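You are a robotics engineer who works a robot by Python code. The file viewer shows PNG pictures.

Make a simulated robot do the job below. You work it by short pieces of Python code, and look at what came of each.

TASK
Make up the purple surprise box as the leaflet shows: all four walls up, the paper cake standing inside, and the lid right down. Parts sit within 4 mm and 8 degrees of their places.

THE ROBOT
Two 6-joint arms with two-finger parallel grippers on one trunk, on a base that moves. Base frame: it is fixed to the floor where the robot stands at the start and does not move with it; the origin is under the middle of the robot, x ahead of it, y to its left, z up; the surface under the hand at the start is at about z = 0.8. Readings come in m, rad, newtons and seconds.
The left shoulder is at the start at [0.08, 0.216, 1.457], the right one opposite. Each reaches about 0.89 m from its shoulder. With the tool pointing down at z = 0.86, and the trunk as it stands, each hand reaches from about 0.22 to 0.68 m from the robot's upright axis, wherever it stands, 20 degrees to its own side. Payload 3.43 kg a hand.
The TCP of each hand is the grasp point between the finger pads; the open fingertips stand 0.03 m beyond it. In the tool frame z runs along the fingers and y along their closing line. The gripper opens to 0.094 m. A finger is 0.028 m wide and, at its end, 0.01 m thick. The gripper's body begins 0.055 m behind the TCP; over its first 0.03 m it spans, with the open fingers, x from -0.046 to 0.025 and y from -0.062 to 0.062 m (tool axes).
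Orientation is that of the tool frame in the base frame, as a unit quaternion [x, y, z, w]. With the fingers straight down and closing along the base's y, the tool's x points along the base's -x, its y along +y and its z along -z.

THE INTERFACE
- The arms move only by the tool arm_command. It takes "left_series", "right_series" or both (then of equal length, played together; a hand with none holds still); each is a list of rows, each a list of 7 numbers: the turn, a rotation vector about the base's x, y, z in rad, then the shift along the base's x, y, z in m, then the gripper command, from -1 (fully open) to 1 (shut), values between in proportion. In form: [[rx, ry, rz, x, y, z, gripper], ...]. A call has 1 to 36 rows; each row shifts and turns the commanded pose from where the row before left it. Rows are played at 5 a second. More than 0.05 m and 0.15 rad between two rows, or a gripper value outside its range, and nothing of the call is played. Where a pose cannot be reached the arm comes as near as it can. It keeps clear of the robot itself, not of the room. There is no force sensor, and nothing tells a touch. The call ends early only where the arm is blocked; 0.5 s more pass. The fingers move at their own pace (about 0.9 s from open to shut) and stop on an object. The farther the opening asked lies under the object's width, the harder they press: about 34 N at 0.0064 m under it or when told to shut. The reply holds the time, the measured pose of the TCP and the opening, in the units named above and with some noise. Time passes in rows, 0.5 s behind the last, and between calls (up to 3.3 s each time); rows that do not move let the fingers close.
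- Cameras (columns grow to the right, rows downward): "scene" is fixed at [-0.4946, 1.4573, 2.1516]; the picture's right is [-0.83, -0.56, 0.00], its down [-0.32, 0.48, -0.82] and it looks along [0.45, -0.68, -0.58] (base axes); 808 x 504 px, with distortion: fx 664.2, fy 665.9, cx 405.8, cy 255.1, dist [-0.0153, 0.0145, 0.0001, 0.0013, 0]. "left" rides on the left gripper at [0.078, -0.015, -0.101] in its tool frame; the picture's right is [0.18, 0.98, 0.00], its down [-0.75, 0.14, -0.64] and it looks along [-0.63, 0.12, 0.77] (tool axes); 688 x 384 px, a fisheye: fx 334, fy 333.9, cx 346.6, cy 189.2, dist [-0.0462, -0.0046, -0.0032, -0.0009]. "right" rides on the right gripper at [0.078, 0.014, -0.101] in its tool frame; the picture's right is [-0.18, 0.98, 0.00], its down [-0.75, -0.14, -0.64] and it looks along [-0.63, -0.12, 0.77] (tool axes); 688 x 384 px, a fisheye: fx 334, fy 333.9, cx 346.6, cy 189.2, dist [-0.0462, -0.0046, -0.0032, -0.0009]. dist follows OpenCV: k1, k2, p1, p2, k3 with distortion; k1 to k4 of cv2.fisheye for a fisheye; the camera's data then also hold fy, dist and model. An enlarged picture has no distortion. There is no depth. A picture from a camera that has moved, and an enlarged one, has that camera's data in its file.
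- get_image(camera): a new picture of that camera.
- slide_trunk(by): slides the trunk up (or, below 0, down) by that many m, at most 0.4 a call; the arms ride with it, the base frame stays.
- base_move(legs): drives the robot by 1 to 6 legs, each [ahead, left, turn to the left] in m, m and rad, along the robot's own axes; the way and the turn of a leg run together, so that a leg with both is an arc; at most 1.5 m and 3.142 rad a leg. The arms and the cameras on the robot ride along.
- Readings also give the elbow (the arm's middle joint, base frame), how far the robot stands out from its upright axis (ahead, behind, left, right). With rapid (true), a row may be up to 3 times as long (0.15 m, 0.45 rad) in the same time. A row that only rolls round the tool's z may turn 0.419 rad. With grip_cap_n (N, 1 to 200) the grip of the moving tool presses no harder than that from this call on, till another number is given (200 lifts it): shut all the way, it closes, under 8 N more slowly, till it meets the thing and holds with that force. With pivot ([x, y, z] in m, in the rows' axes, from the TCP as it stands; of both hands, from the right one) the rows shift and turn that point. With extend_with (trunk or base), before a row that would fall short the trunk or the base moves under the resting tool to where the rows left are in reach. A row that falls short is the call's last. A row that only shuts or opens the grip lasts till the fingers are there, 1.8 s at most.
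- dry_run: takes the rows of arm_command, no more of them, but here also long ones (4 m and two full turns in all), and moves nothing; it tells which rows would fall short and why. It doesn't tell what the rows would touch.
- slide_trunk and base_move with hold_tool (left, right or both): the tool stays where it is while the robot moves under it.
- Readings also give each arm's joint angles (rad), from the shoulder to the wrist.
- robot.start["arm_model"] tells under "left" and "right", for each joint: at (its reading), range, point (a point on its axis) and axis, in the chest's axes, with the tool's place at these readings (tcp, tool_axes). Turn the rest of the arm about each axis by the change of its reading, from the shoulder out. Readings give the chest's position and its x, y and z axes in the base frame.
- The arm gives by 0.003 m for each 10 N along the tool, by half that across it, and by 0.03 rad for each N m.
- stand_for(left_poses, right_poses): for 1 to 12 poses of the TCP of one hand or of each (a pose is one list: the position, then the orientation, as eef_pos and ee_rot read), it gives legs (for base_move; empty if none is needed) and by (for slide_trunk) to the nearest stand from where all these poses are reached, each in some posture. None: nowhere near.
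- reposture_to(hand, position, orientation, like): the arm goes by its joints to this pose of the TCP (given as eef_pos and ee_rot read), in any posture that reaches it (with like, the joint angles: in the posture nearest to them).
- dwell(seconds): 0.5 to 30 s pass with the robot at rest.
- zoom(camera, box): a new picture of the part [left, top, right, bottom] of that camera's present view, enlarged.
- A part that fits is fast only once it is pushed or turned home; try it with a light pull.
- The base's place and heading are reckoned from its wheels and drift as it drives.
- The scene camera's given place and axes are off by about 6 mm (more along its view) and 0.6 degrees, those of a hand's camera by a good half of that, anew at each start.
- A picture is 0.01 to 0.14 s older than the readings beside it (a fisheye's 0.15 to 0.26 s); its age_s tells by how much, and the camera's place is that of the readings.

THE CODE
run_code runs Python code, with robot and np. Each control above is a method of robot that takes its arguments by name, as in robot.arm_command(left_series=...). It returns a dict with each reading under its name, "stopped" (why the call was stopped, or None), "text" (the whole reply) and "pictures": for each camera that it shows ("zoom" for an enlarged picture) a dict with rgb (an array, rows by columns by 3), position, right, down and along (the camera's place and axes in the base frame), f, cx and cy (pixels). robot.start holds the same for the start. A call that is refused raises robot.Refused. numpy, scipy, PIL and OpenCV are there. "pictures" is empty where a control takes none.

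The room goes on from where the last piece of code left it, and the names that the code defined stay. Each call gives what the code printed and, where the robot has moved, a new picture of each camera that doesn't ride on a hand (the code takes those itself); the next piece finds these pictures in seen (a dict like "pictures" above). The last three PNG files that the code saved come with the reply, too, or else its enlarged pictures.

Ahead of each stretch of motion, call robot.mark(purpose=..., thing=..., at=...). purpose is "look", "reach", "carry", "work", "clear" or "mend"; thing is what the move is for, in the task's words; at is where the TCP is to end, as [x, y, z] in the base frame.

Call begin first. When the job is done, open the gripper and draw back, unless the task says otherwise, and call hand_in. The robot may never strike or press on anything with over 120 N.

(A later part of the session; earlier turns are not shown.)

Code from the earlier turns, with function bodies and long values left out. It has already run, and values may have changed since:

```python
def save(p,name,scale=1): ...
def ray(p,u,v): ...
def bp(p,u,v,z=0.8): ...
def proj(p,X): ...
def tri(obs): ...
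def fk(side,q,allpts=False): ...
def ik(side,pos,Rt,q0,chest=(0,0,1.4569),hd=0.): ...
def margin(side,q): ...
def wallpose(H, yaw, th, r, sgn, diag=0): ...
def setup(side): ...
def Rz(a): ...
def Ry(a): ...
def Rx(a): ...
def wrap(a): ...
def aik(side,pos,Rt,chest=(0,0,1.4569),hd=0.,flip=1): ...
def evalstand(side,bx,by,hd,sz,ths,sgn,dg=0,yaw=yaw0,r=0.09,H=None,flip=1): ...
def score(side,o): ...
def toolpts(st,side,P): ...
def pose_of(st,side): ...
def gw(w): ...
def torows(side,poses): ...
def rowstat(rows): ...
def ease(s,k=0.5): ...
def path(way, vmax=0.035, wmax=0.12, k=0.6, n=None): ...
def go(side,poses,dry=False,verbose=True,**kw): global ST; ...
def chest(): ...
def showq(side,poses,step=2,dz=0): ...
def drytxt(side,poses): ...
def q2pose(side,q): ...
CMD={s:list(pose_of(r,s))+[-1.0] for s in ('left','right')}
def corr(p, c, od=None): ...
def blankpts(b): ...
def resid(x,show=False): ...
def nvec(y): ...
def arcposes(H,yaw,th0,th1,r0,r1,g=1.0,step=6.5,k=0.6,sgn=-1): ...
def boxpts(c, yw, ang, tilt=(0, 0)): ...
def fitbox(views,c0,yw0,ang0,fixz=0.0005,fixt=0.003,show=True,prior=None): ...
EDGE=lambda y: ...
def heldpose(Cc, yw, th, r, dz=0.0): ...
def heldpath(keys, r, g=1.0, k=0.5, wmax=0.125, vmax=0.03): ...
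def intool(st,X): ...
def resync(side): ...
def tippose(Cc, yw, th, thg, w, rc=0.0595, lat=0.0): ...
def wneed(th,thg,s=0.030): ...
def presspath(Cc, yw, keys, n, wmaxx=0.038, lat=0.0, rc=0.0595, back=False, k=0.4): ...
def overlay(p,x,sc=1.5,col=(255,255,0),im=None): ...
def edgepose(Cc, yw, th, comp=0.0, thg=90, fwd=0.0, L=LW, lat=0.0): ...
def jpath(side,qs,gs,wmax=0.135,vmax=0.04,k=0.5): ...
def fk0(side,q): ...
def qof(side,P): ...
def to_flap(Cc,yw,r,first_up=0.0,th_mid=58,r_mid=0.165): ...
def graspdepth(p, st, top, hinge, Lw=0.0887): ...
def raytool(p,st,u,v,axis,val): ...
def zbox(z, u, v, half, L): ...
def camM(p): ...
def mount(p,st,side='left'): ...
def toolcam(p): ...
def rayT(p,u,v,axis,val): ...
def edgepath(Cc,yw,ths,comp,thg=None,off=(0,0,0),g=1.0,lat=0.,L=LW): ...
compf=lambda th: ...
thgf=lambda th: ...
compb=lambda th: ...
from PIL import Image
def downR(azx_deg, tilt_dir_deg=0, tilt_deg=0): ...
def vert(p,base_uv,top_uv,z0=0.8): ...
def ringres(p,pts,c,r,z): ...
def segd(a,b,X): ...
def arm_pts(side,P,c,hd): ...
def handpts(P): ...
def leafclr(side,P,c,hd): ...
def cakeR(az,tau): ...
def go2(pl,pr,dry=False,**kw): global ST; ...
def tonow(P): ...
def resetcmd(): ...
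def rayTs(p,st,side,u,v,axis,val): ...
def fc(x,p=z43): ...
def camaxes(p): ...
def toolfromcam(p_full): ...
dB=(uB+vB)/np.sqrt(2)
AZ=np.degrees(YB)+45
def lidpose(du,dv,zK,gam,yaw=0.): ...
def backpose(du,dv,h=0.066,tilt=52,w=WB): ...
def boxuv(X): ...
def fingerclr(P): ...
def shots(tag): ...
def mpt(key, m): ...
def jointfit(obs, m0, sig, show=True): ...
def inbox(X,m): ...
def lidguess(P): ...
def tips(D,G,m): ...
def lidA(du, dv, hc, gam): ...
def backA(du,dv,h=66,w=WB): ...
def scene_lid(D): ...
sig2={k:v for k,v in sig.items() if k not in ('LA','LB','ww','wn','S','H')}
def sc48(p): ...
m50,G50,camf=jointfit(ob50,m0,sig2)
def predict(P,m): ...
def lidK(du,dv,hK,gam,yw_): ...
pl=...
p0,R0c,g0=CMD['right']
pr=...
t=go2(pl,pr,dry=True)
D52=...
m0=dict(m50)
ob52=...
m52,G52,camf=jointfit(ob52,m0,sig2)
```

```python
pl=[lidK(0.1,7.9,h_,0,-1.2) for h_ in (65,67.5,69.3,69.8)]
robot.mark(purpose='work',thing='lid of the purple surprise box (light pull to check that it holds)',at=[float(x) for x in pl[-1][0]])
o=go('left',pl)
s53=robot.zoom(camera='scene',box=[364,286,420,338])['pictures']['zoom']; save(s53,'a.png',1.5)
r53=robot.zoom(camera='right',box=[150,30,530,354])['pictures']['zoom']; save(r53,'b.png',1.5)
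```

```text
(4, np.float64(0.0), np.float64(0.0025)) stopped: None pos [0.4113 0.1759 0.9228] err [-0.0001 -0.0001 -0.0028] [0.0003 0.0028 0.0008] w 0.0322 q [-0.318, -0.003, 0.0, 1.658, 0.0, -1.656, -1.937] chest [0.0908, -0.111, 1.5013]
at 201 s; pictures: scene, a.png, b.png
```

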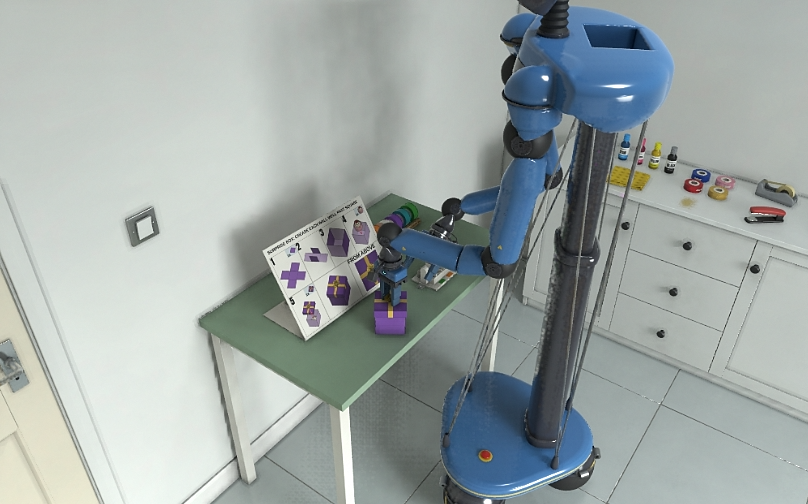

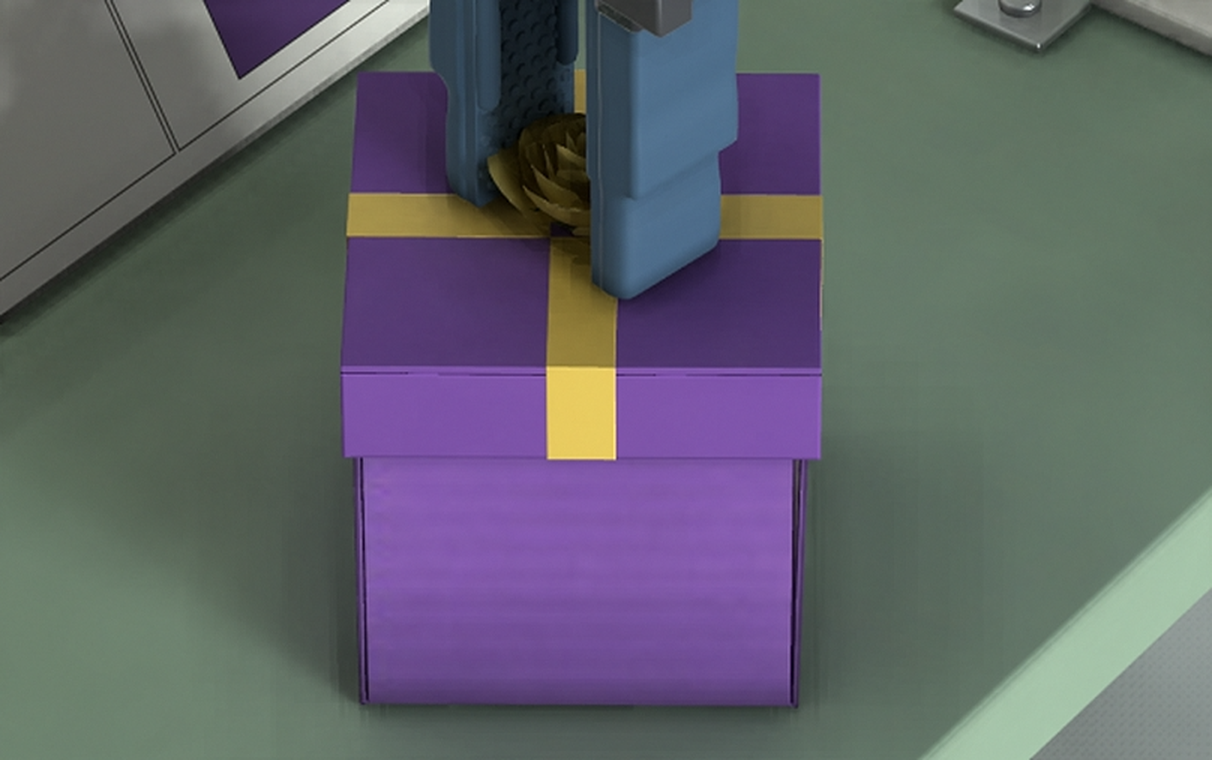

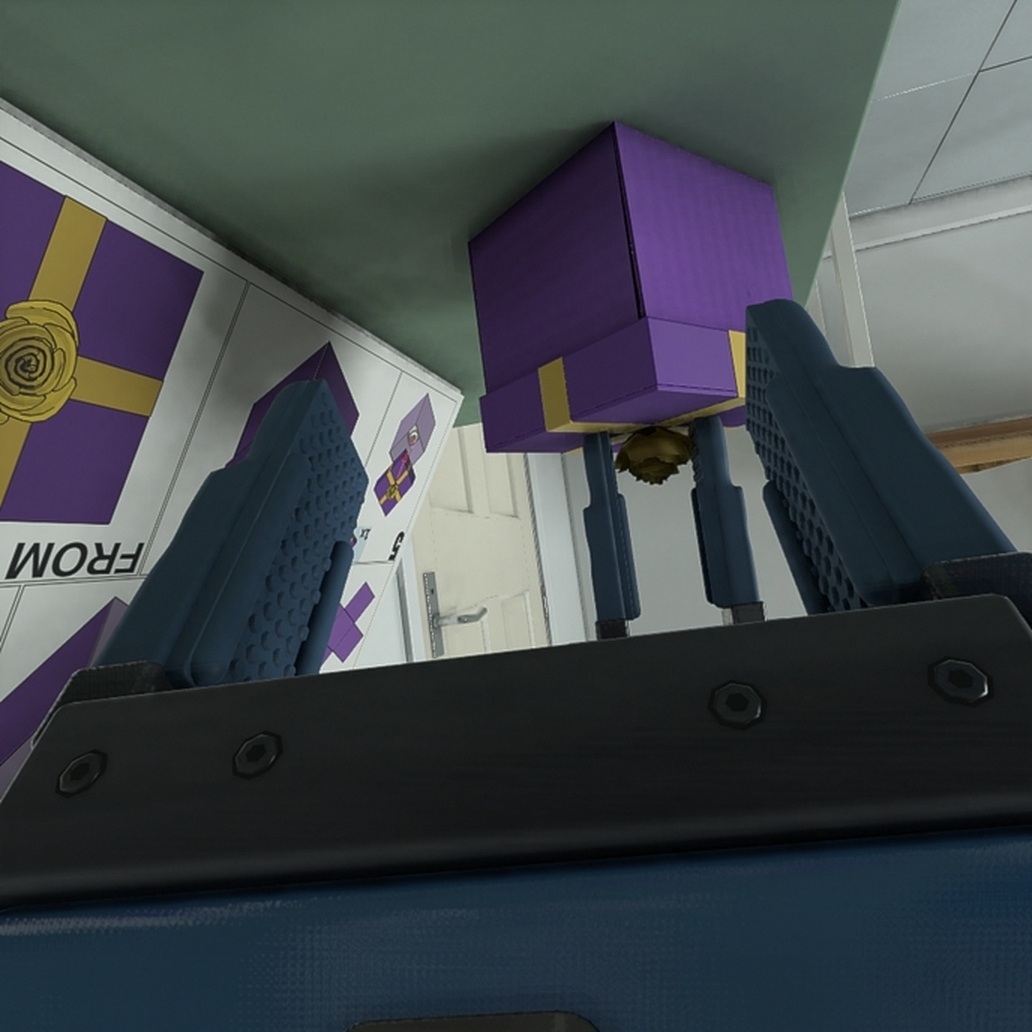

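```python
pl=[lidK(0.1,8.3,h_,0,-1.1) for h_ in (68.3,65.8,63.3,61.5,60.6,60.6)]
robot.mark(purpose='work',thing='lid of the purple surprise box (press it home)',at=[float(x) for x in lidK(0.1,8.3,66.2,0,-1.1)[0]])
o=go('left',pl)
s54=robot.zoom(camera='scene',box=[364,286,420,338])['pictures']['zoom']; save(s54,'a.png',1.5)
r54=robot.zoom(camera='right',box=[310,45,450,190])['pictures']['zoom']; save(r54,'b.png',1.5)
def rimrow(p):
    im=np.asarray(p['rgb']).astype(float); col=im[:,372:404].mean(1); yel=(col[:,0]-col[:,2]); 
    i=np.where(yel>40)[0].max(); return round(float(i+(yel[i]-0)/(yel[i]-yel[i+1]+1e-6)),2)
print([rimrow(p) for p in (D52['s2'],s53,s54)])
```

```text
(6, np.float64(0.002), np.float64(0.0025)) stopped: None pos [0.4121 0.1771 0.921 ] err [0.0003 0.0009 0.0046] [-0.0003 -0.0028 -0.001 ] w 0.0322 q [-0.316, 0.002, 0.0, 1.639, 0.0, -1.641, -1.939] chest [0.09, -0.1127, 1.5013]
[316.17, 306.88, 316.12]
at 202 s; pictures: scene, a.png, b.png
```

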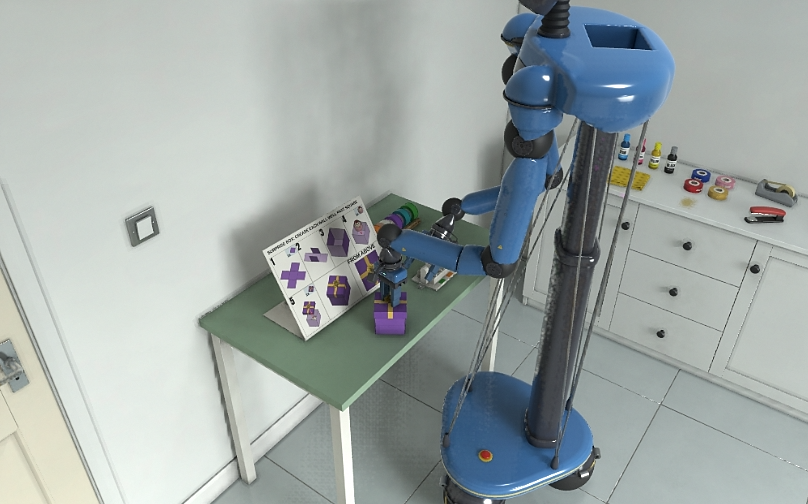

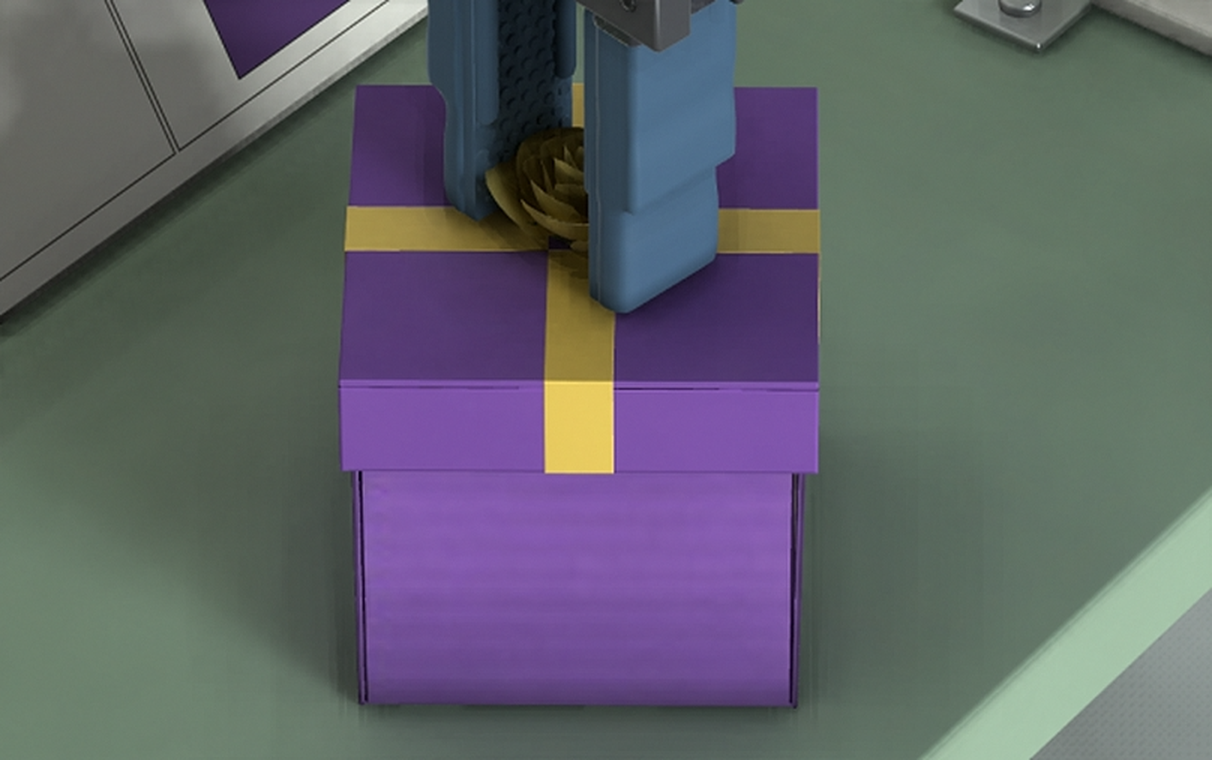

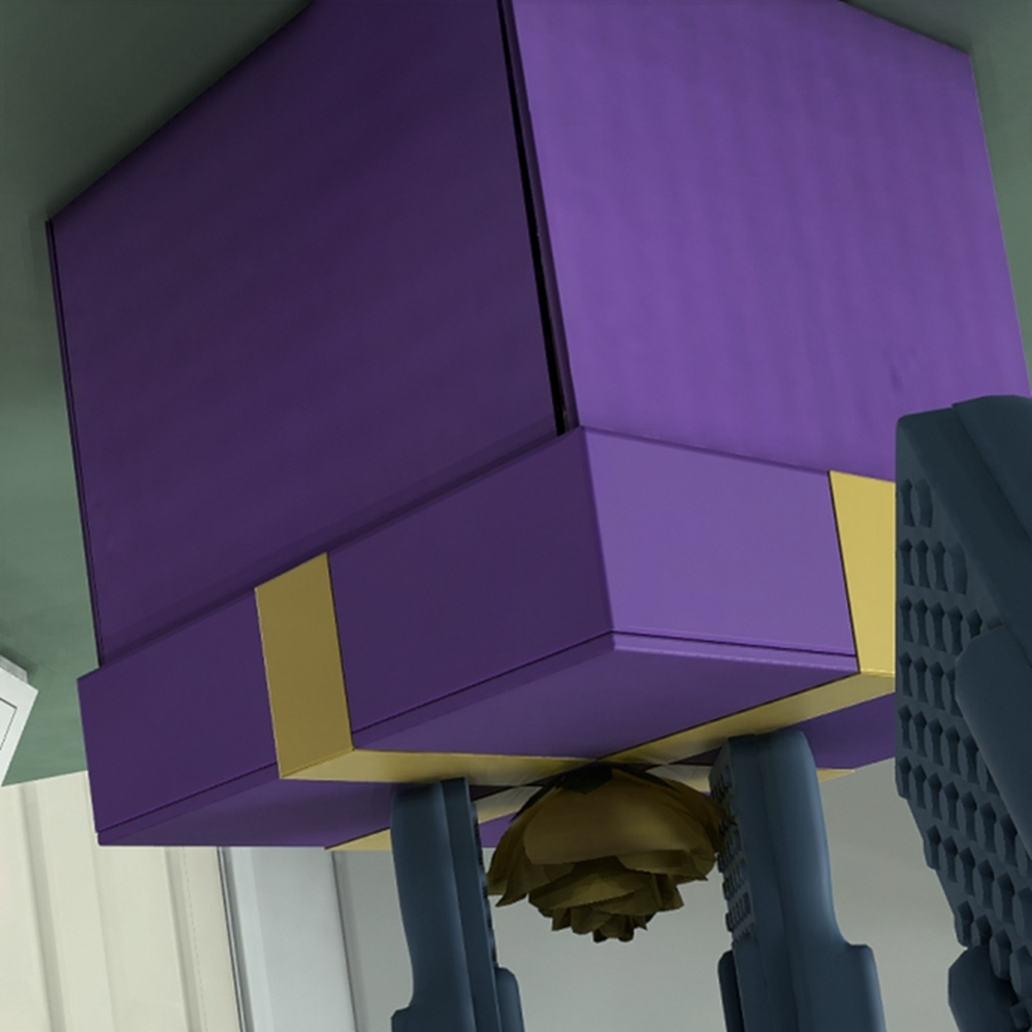

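```python
pl=[lidK(0.1,8.3,h_,0,-1.1) for h_ in (62.5,65.5,68,69)]
robot.mark(purpose='work',thing='lid of the purple surprise box (light pull to check that it holds)',at=[float(x) for x in pl[-1][0]])
o=go('left',pl)
s55=robot.zoom(camera='scene',box=[364,286,420,338])['pictures']['zoom']; save(s55,'a.png',1.5)
def baserow(p):
    im=np.asarray(p['rgb']).astype(float); col=im[430:500,280:500].mean(1); pu=col[:,2]-col[:,1]; i=np.where(pu>12)[0].max(); return round(float(430+i+(pu[i]-12)/(pu[i]-pu[i+1])),2)
print([(rimrow(p),baserow(p)) for p in (D52['s2'],s53,s54,s55)])
```

```text
(4, np.float64(0.0), np.float64(0.003)) stopped: None pos [0.411  0.1763 0.9247] err [-0.0008  0.0001 -0.0001] [ 0.0003  0.0028 -0.001 ] w 0.0322 q [-0.318, -0.003, 0.0, 1.66, 0.0, -1.658, -1.939] chest [0.0918, -0.1116, 1.5013]
[(316.17, 470.77), (306.88, 470.27), (316.12, 470.44), (306.5, 470.07)]
at 203 s; pictures: scene, a.png
```

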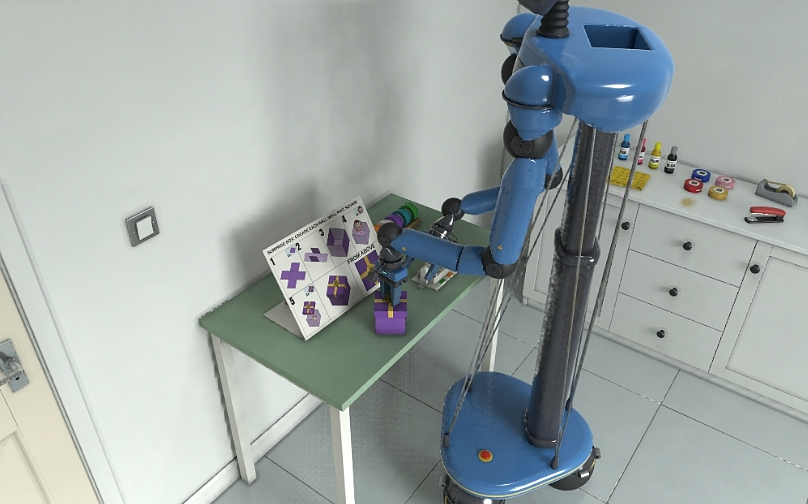

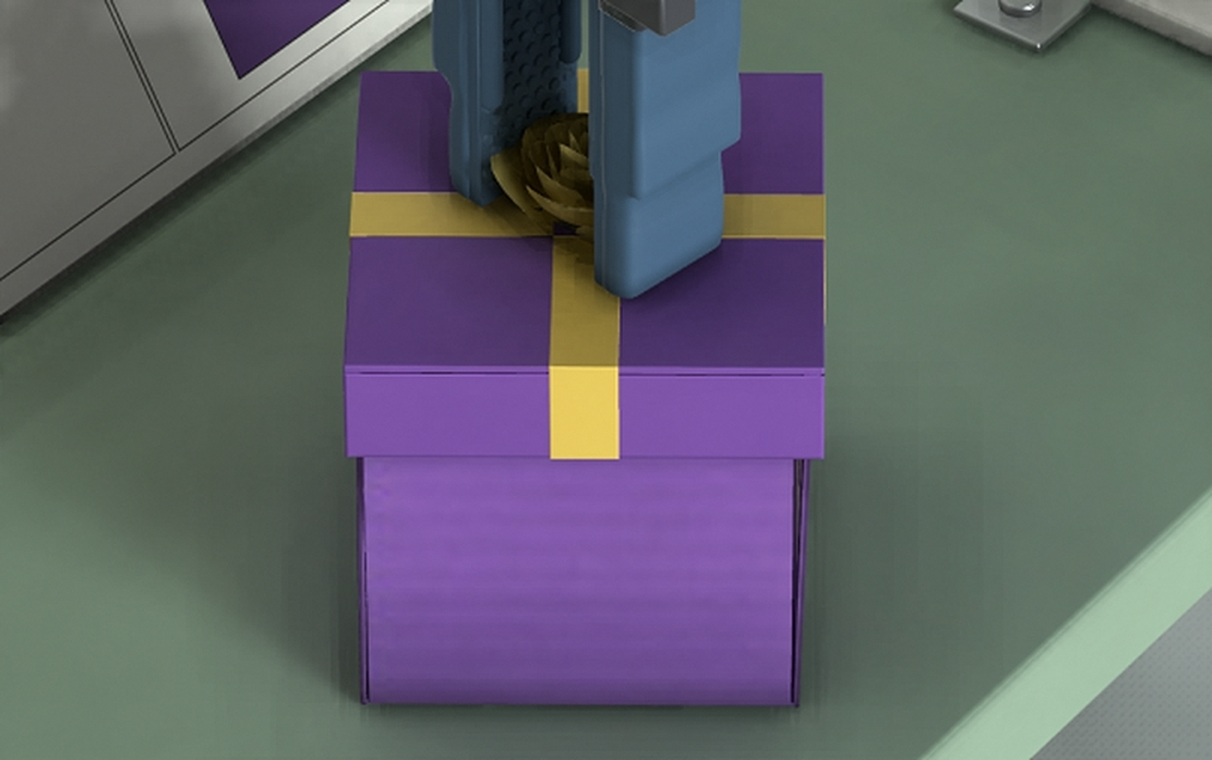

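```python
pl=[lidK(0.1,8.7,h_,0,-1.1) for h_ in (67.8,65.6,64.2,63.8)]
robot.mark(purpose='work',thing='lid of the purple surprise box (push it right down)',at=[float(x) for x in pl[-1][0]])
o=go('left',pl)
p0,R0c,g0=CMD['left']
ps=[(p0+[0,0,0.001],R0c,gw(0.056))]+path([(p0+[0,0,0.001],R0c,gw(0.056)),(p0+[0,0,0.04],R0c,gw(0.066)),(p0+[-0.005,0.05,0.115],downR(AZ,10,10),gw(0.085))],vmax=0.025,k=0.8)
t=drytxt('left',ps); print(t)
if 'every row' in t:
    robot.mark(purpose='clear',thing='lid of the purple surprise box',at=[float(x) for x in ps[-1][0]])
    o=go('left',[(p0,R0c,gw(0.056))]+ps[1:])
    s56=robot.zoom(camera='scene',box=[364,286,420,338])['pictures']['zoom']; save(s56,'a.png',1.5)
    r56=robot.zoom(camera='right',box=[150,30,530,354])['pictures']['zoom']; save(r56,'b.png',1.5)
    l56=robot.get_image(camera='left')['pictures']['left']; save(l56,'c.png',1.6)
    print([(rimrow(p),baserow(p)) for p in (D52['s2'],s54,s56)])
```

```text
(4, np.float64(0.0), np.float64(0.0022)) stopped: None pos [0.4114 0.1782 0.9205] err [-0.0008  0.0018  0.0009] [-0.0003 -0.0028 -0.001 ] w 0.0322 q [-0.312, -0.002, 0.0, 1.644, 0.002, -1.641, -1.943] chest [0.0916, -0.1121, 1.5015]
every row is in reach
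(9, np.float64(0.043), np.float64(0.0221)) stopped: None pos [0.4066 0.2279 1.0334] err [-0.0006  0.0015 -0.0012] [-0.0015  0.003   0.0018] w 0.0879 q [-0.161, -0.035, 0.0, 2.028, 0.028, -1.824, -2.063] chest [0.0919, -0.1115, 1.5014]
[(316.17, 470.77), (316.12, 470.44), (319.52, 472.44)]
at 208 s; pictures: scene, a.png, b.png, c.png
```

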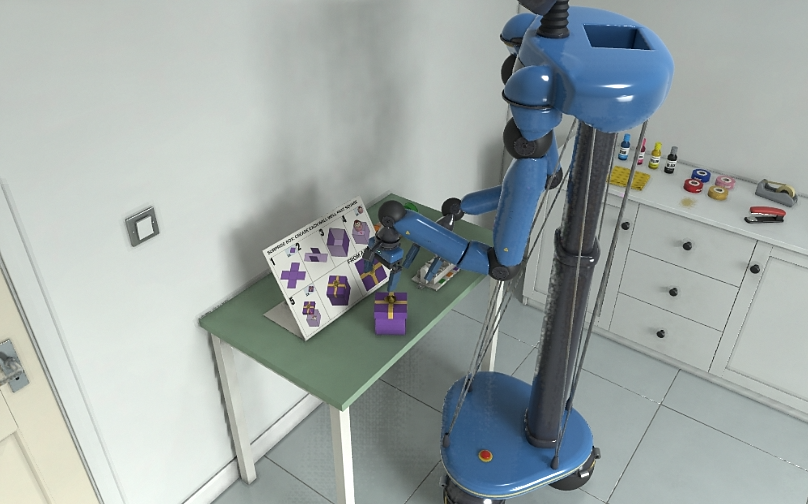

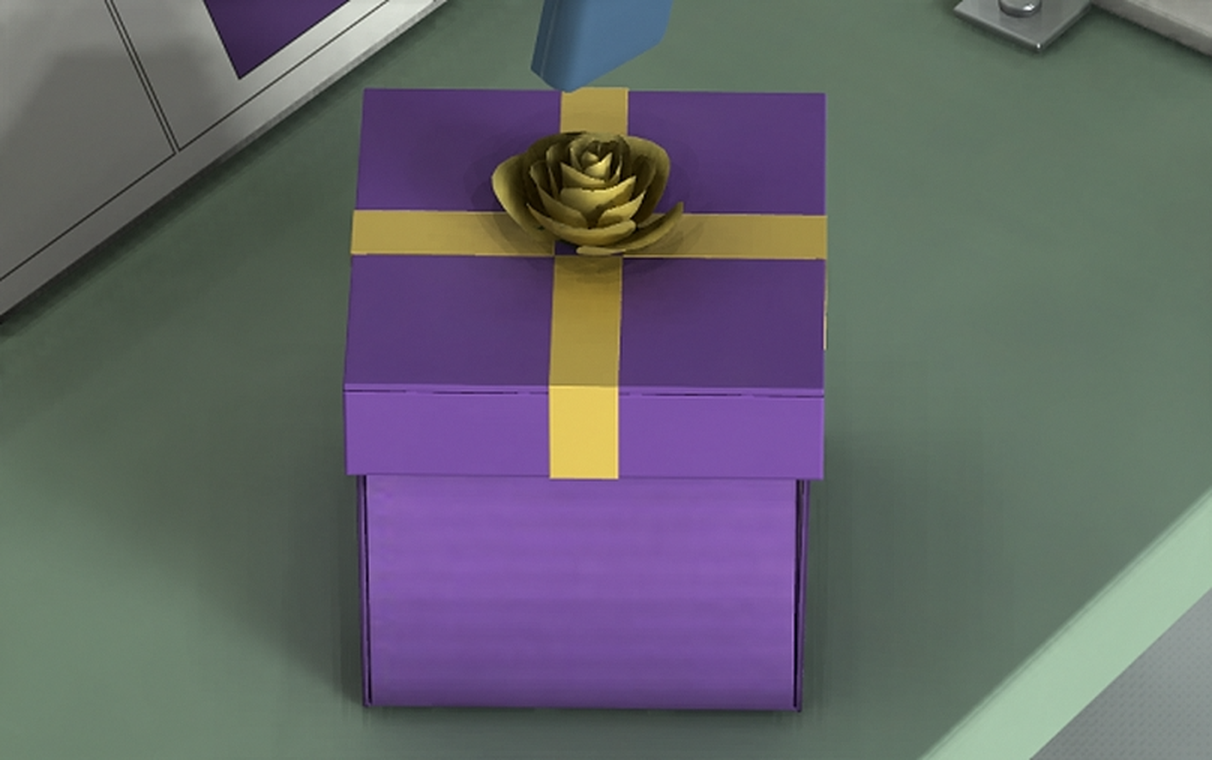

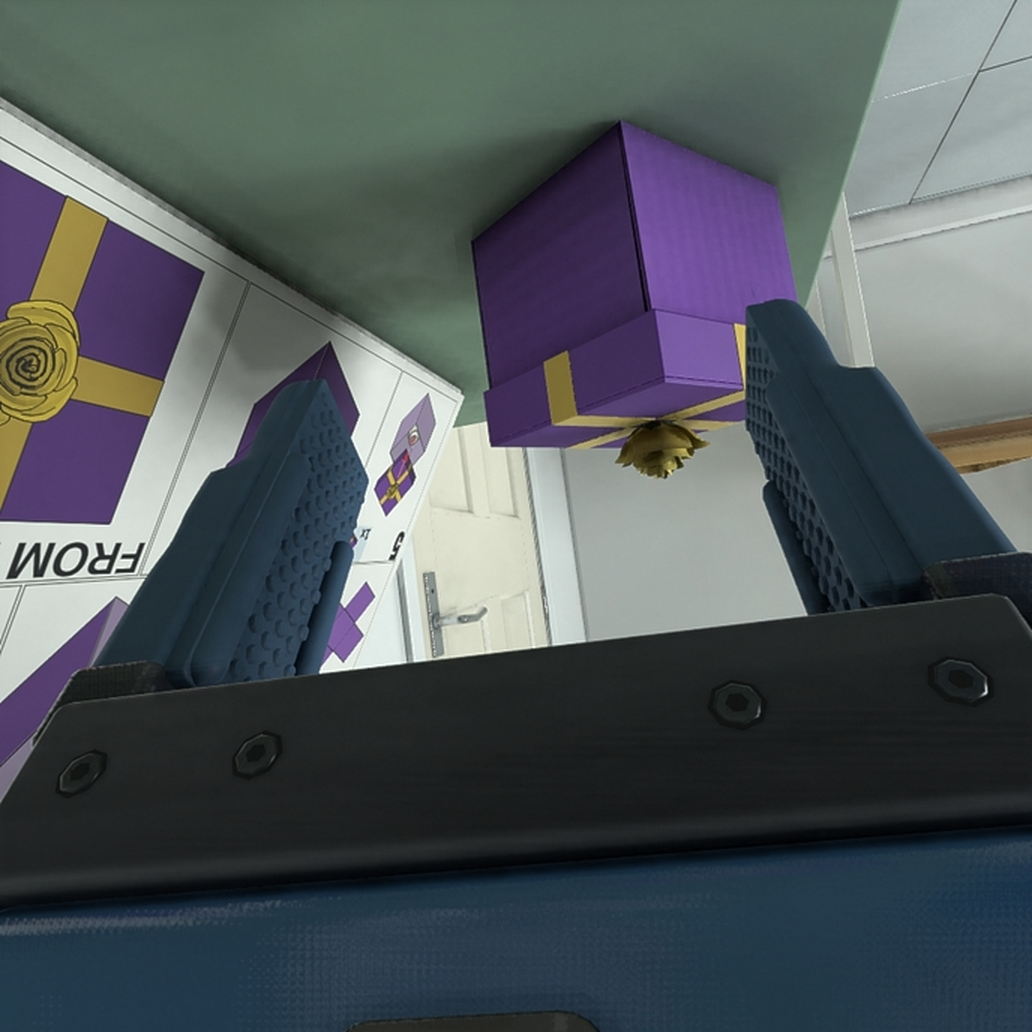

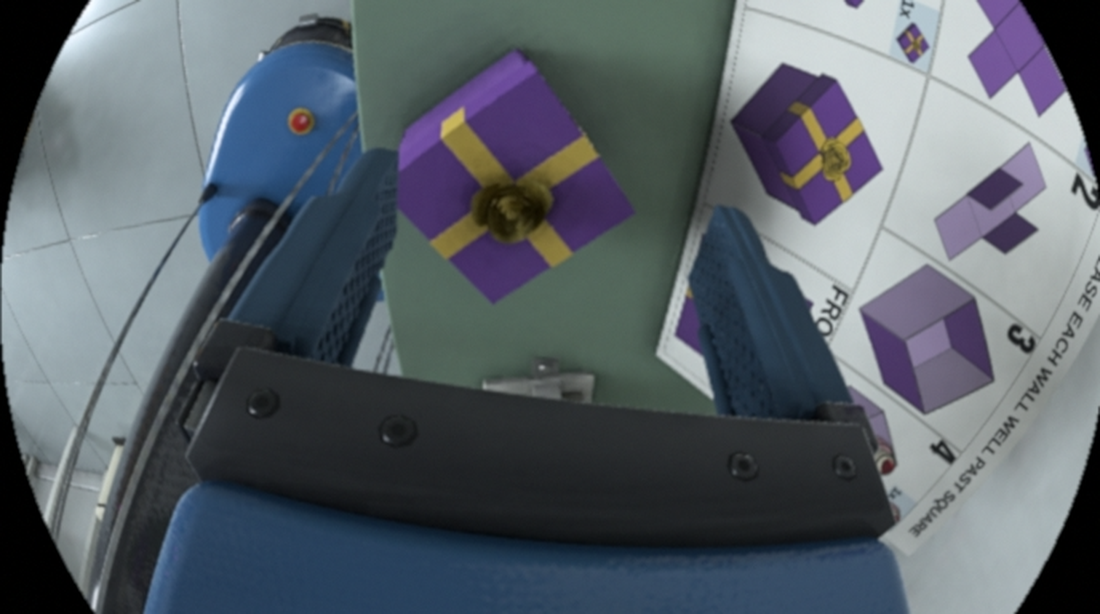

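```python
o=robot.dwell(seconds=4); ST=o
s57=robot.zoom(camera='scene',box=[364,286,420,338])['pictures']['zoom']
print([(rimrow(p),baserow(p)) for p in (s56,s57)])
m0=dict(m52)
ob56=[(sc48(s56),'s',1.5,{'tAB':(364,88),'tCB':(826,93),'tCD':(824,389),'tAD':(344,383),'rAD':(347,474),'rCD':(823,479),'bAD':(363,706),'bCD':(801,711)},1.8),
(r56,'r',1.5,{'bCB':(621,121),'bAB':(472,241),'bCD':(776,184),'rCB':(654,309),'tCB':(666,384),'rAB':(484,392),'tAB':(491,446)},2.0)]
m56,G56,camf=jointfit(ob56,m0,sig2)
a_=np.asarray(robot.start['pictures']['scene']['rgb'])[170:420,190:530]; b_=np.asarray(robot.get_image(camera='scene')['pictures']['scene']['rgb'])[170:420,190:530]
Image.fromarray(np.concatenate([a_,b_],1).astype(np.uint8)).resize((1700,625),Image.LANCZOS).save('a.png')
```

```text
[(319.52, 472.44), (319.51, 472.44)]
s {'tAB': [0.7, 0.3], 'tCB': [-0.8, -0.5], 'tCD': [-0.3, -0.1], 'tAD': [0.5, 1.5], 'rAD': [-0.3, -0.5], 'rCD': [-0.3, -1.1], 'bAD': [1.1, 0.8], 'bCD': [-0.6, -0.4]}
r {'bCB': [0.0, -1.1], 'bAB': [-0.3, -0.4], 'bCD': [-0.9, 2.3], 'rCB': [1.0, 0.3], 'tCB': [-0.2, -2.2], 'rAB': [0.1, 0.6], 'tAB': [0.1, 1.0]}
box 0.4121 0.1745 yaw 33.46 ABCD [89.0, 91.0, 89.3, 91.0] {'LA': np.float64(0.0879), 'LB': np.float64(0.0879), 'ww': np.float64(0.0454), 'wn': np.float64(0.0437), 'S': np.float64(0.0968), 'H': np.float64(0.0235)}
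cams {'r': ([0.002, -0.001, -0.0027], [-0.0001, 0.0, -0.0011]), 's': ([-0.0001, 0.0001, 0.0002], [0.0015, -0.001, -0.0013])}
rim (u,v,h) mm {'rAD': [49.3, 47.4, 66.9], 'rAB': [-47.5, 47.4, 67.0], 'rCB': [-47.5, -49.4, 66.9], 'rCD': [49.3, -49.4, 66.8]}
at 212 s; pictures: scene, a.png
```

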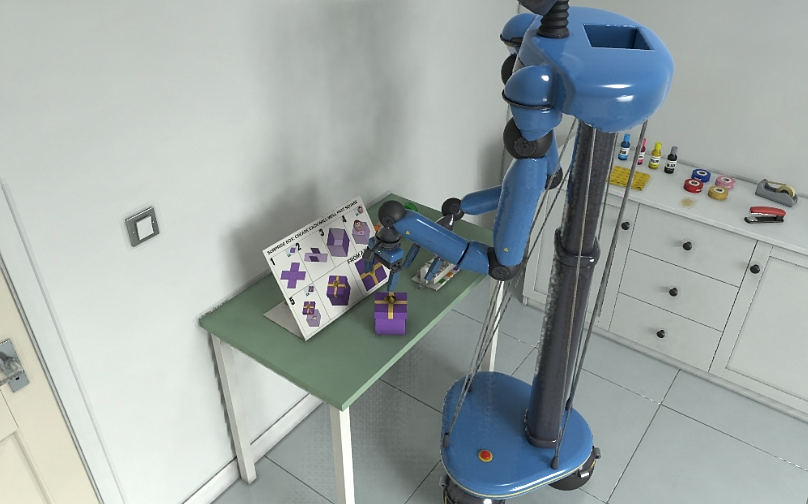

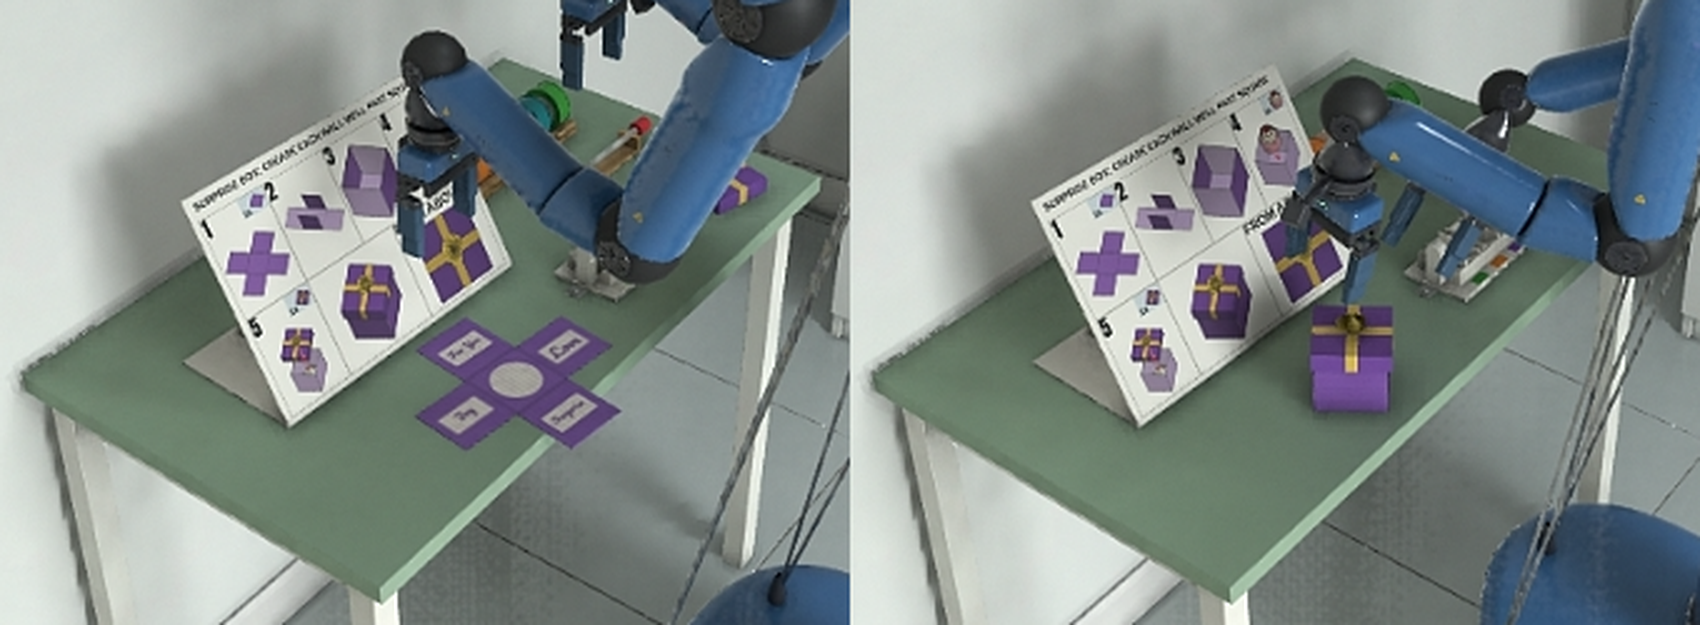

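Request:
hand_in()

```text
Handed in.
```

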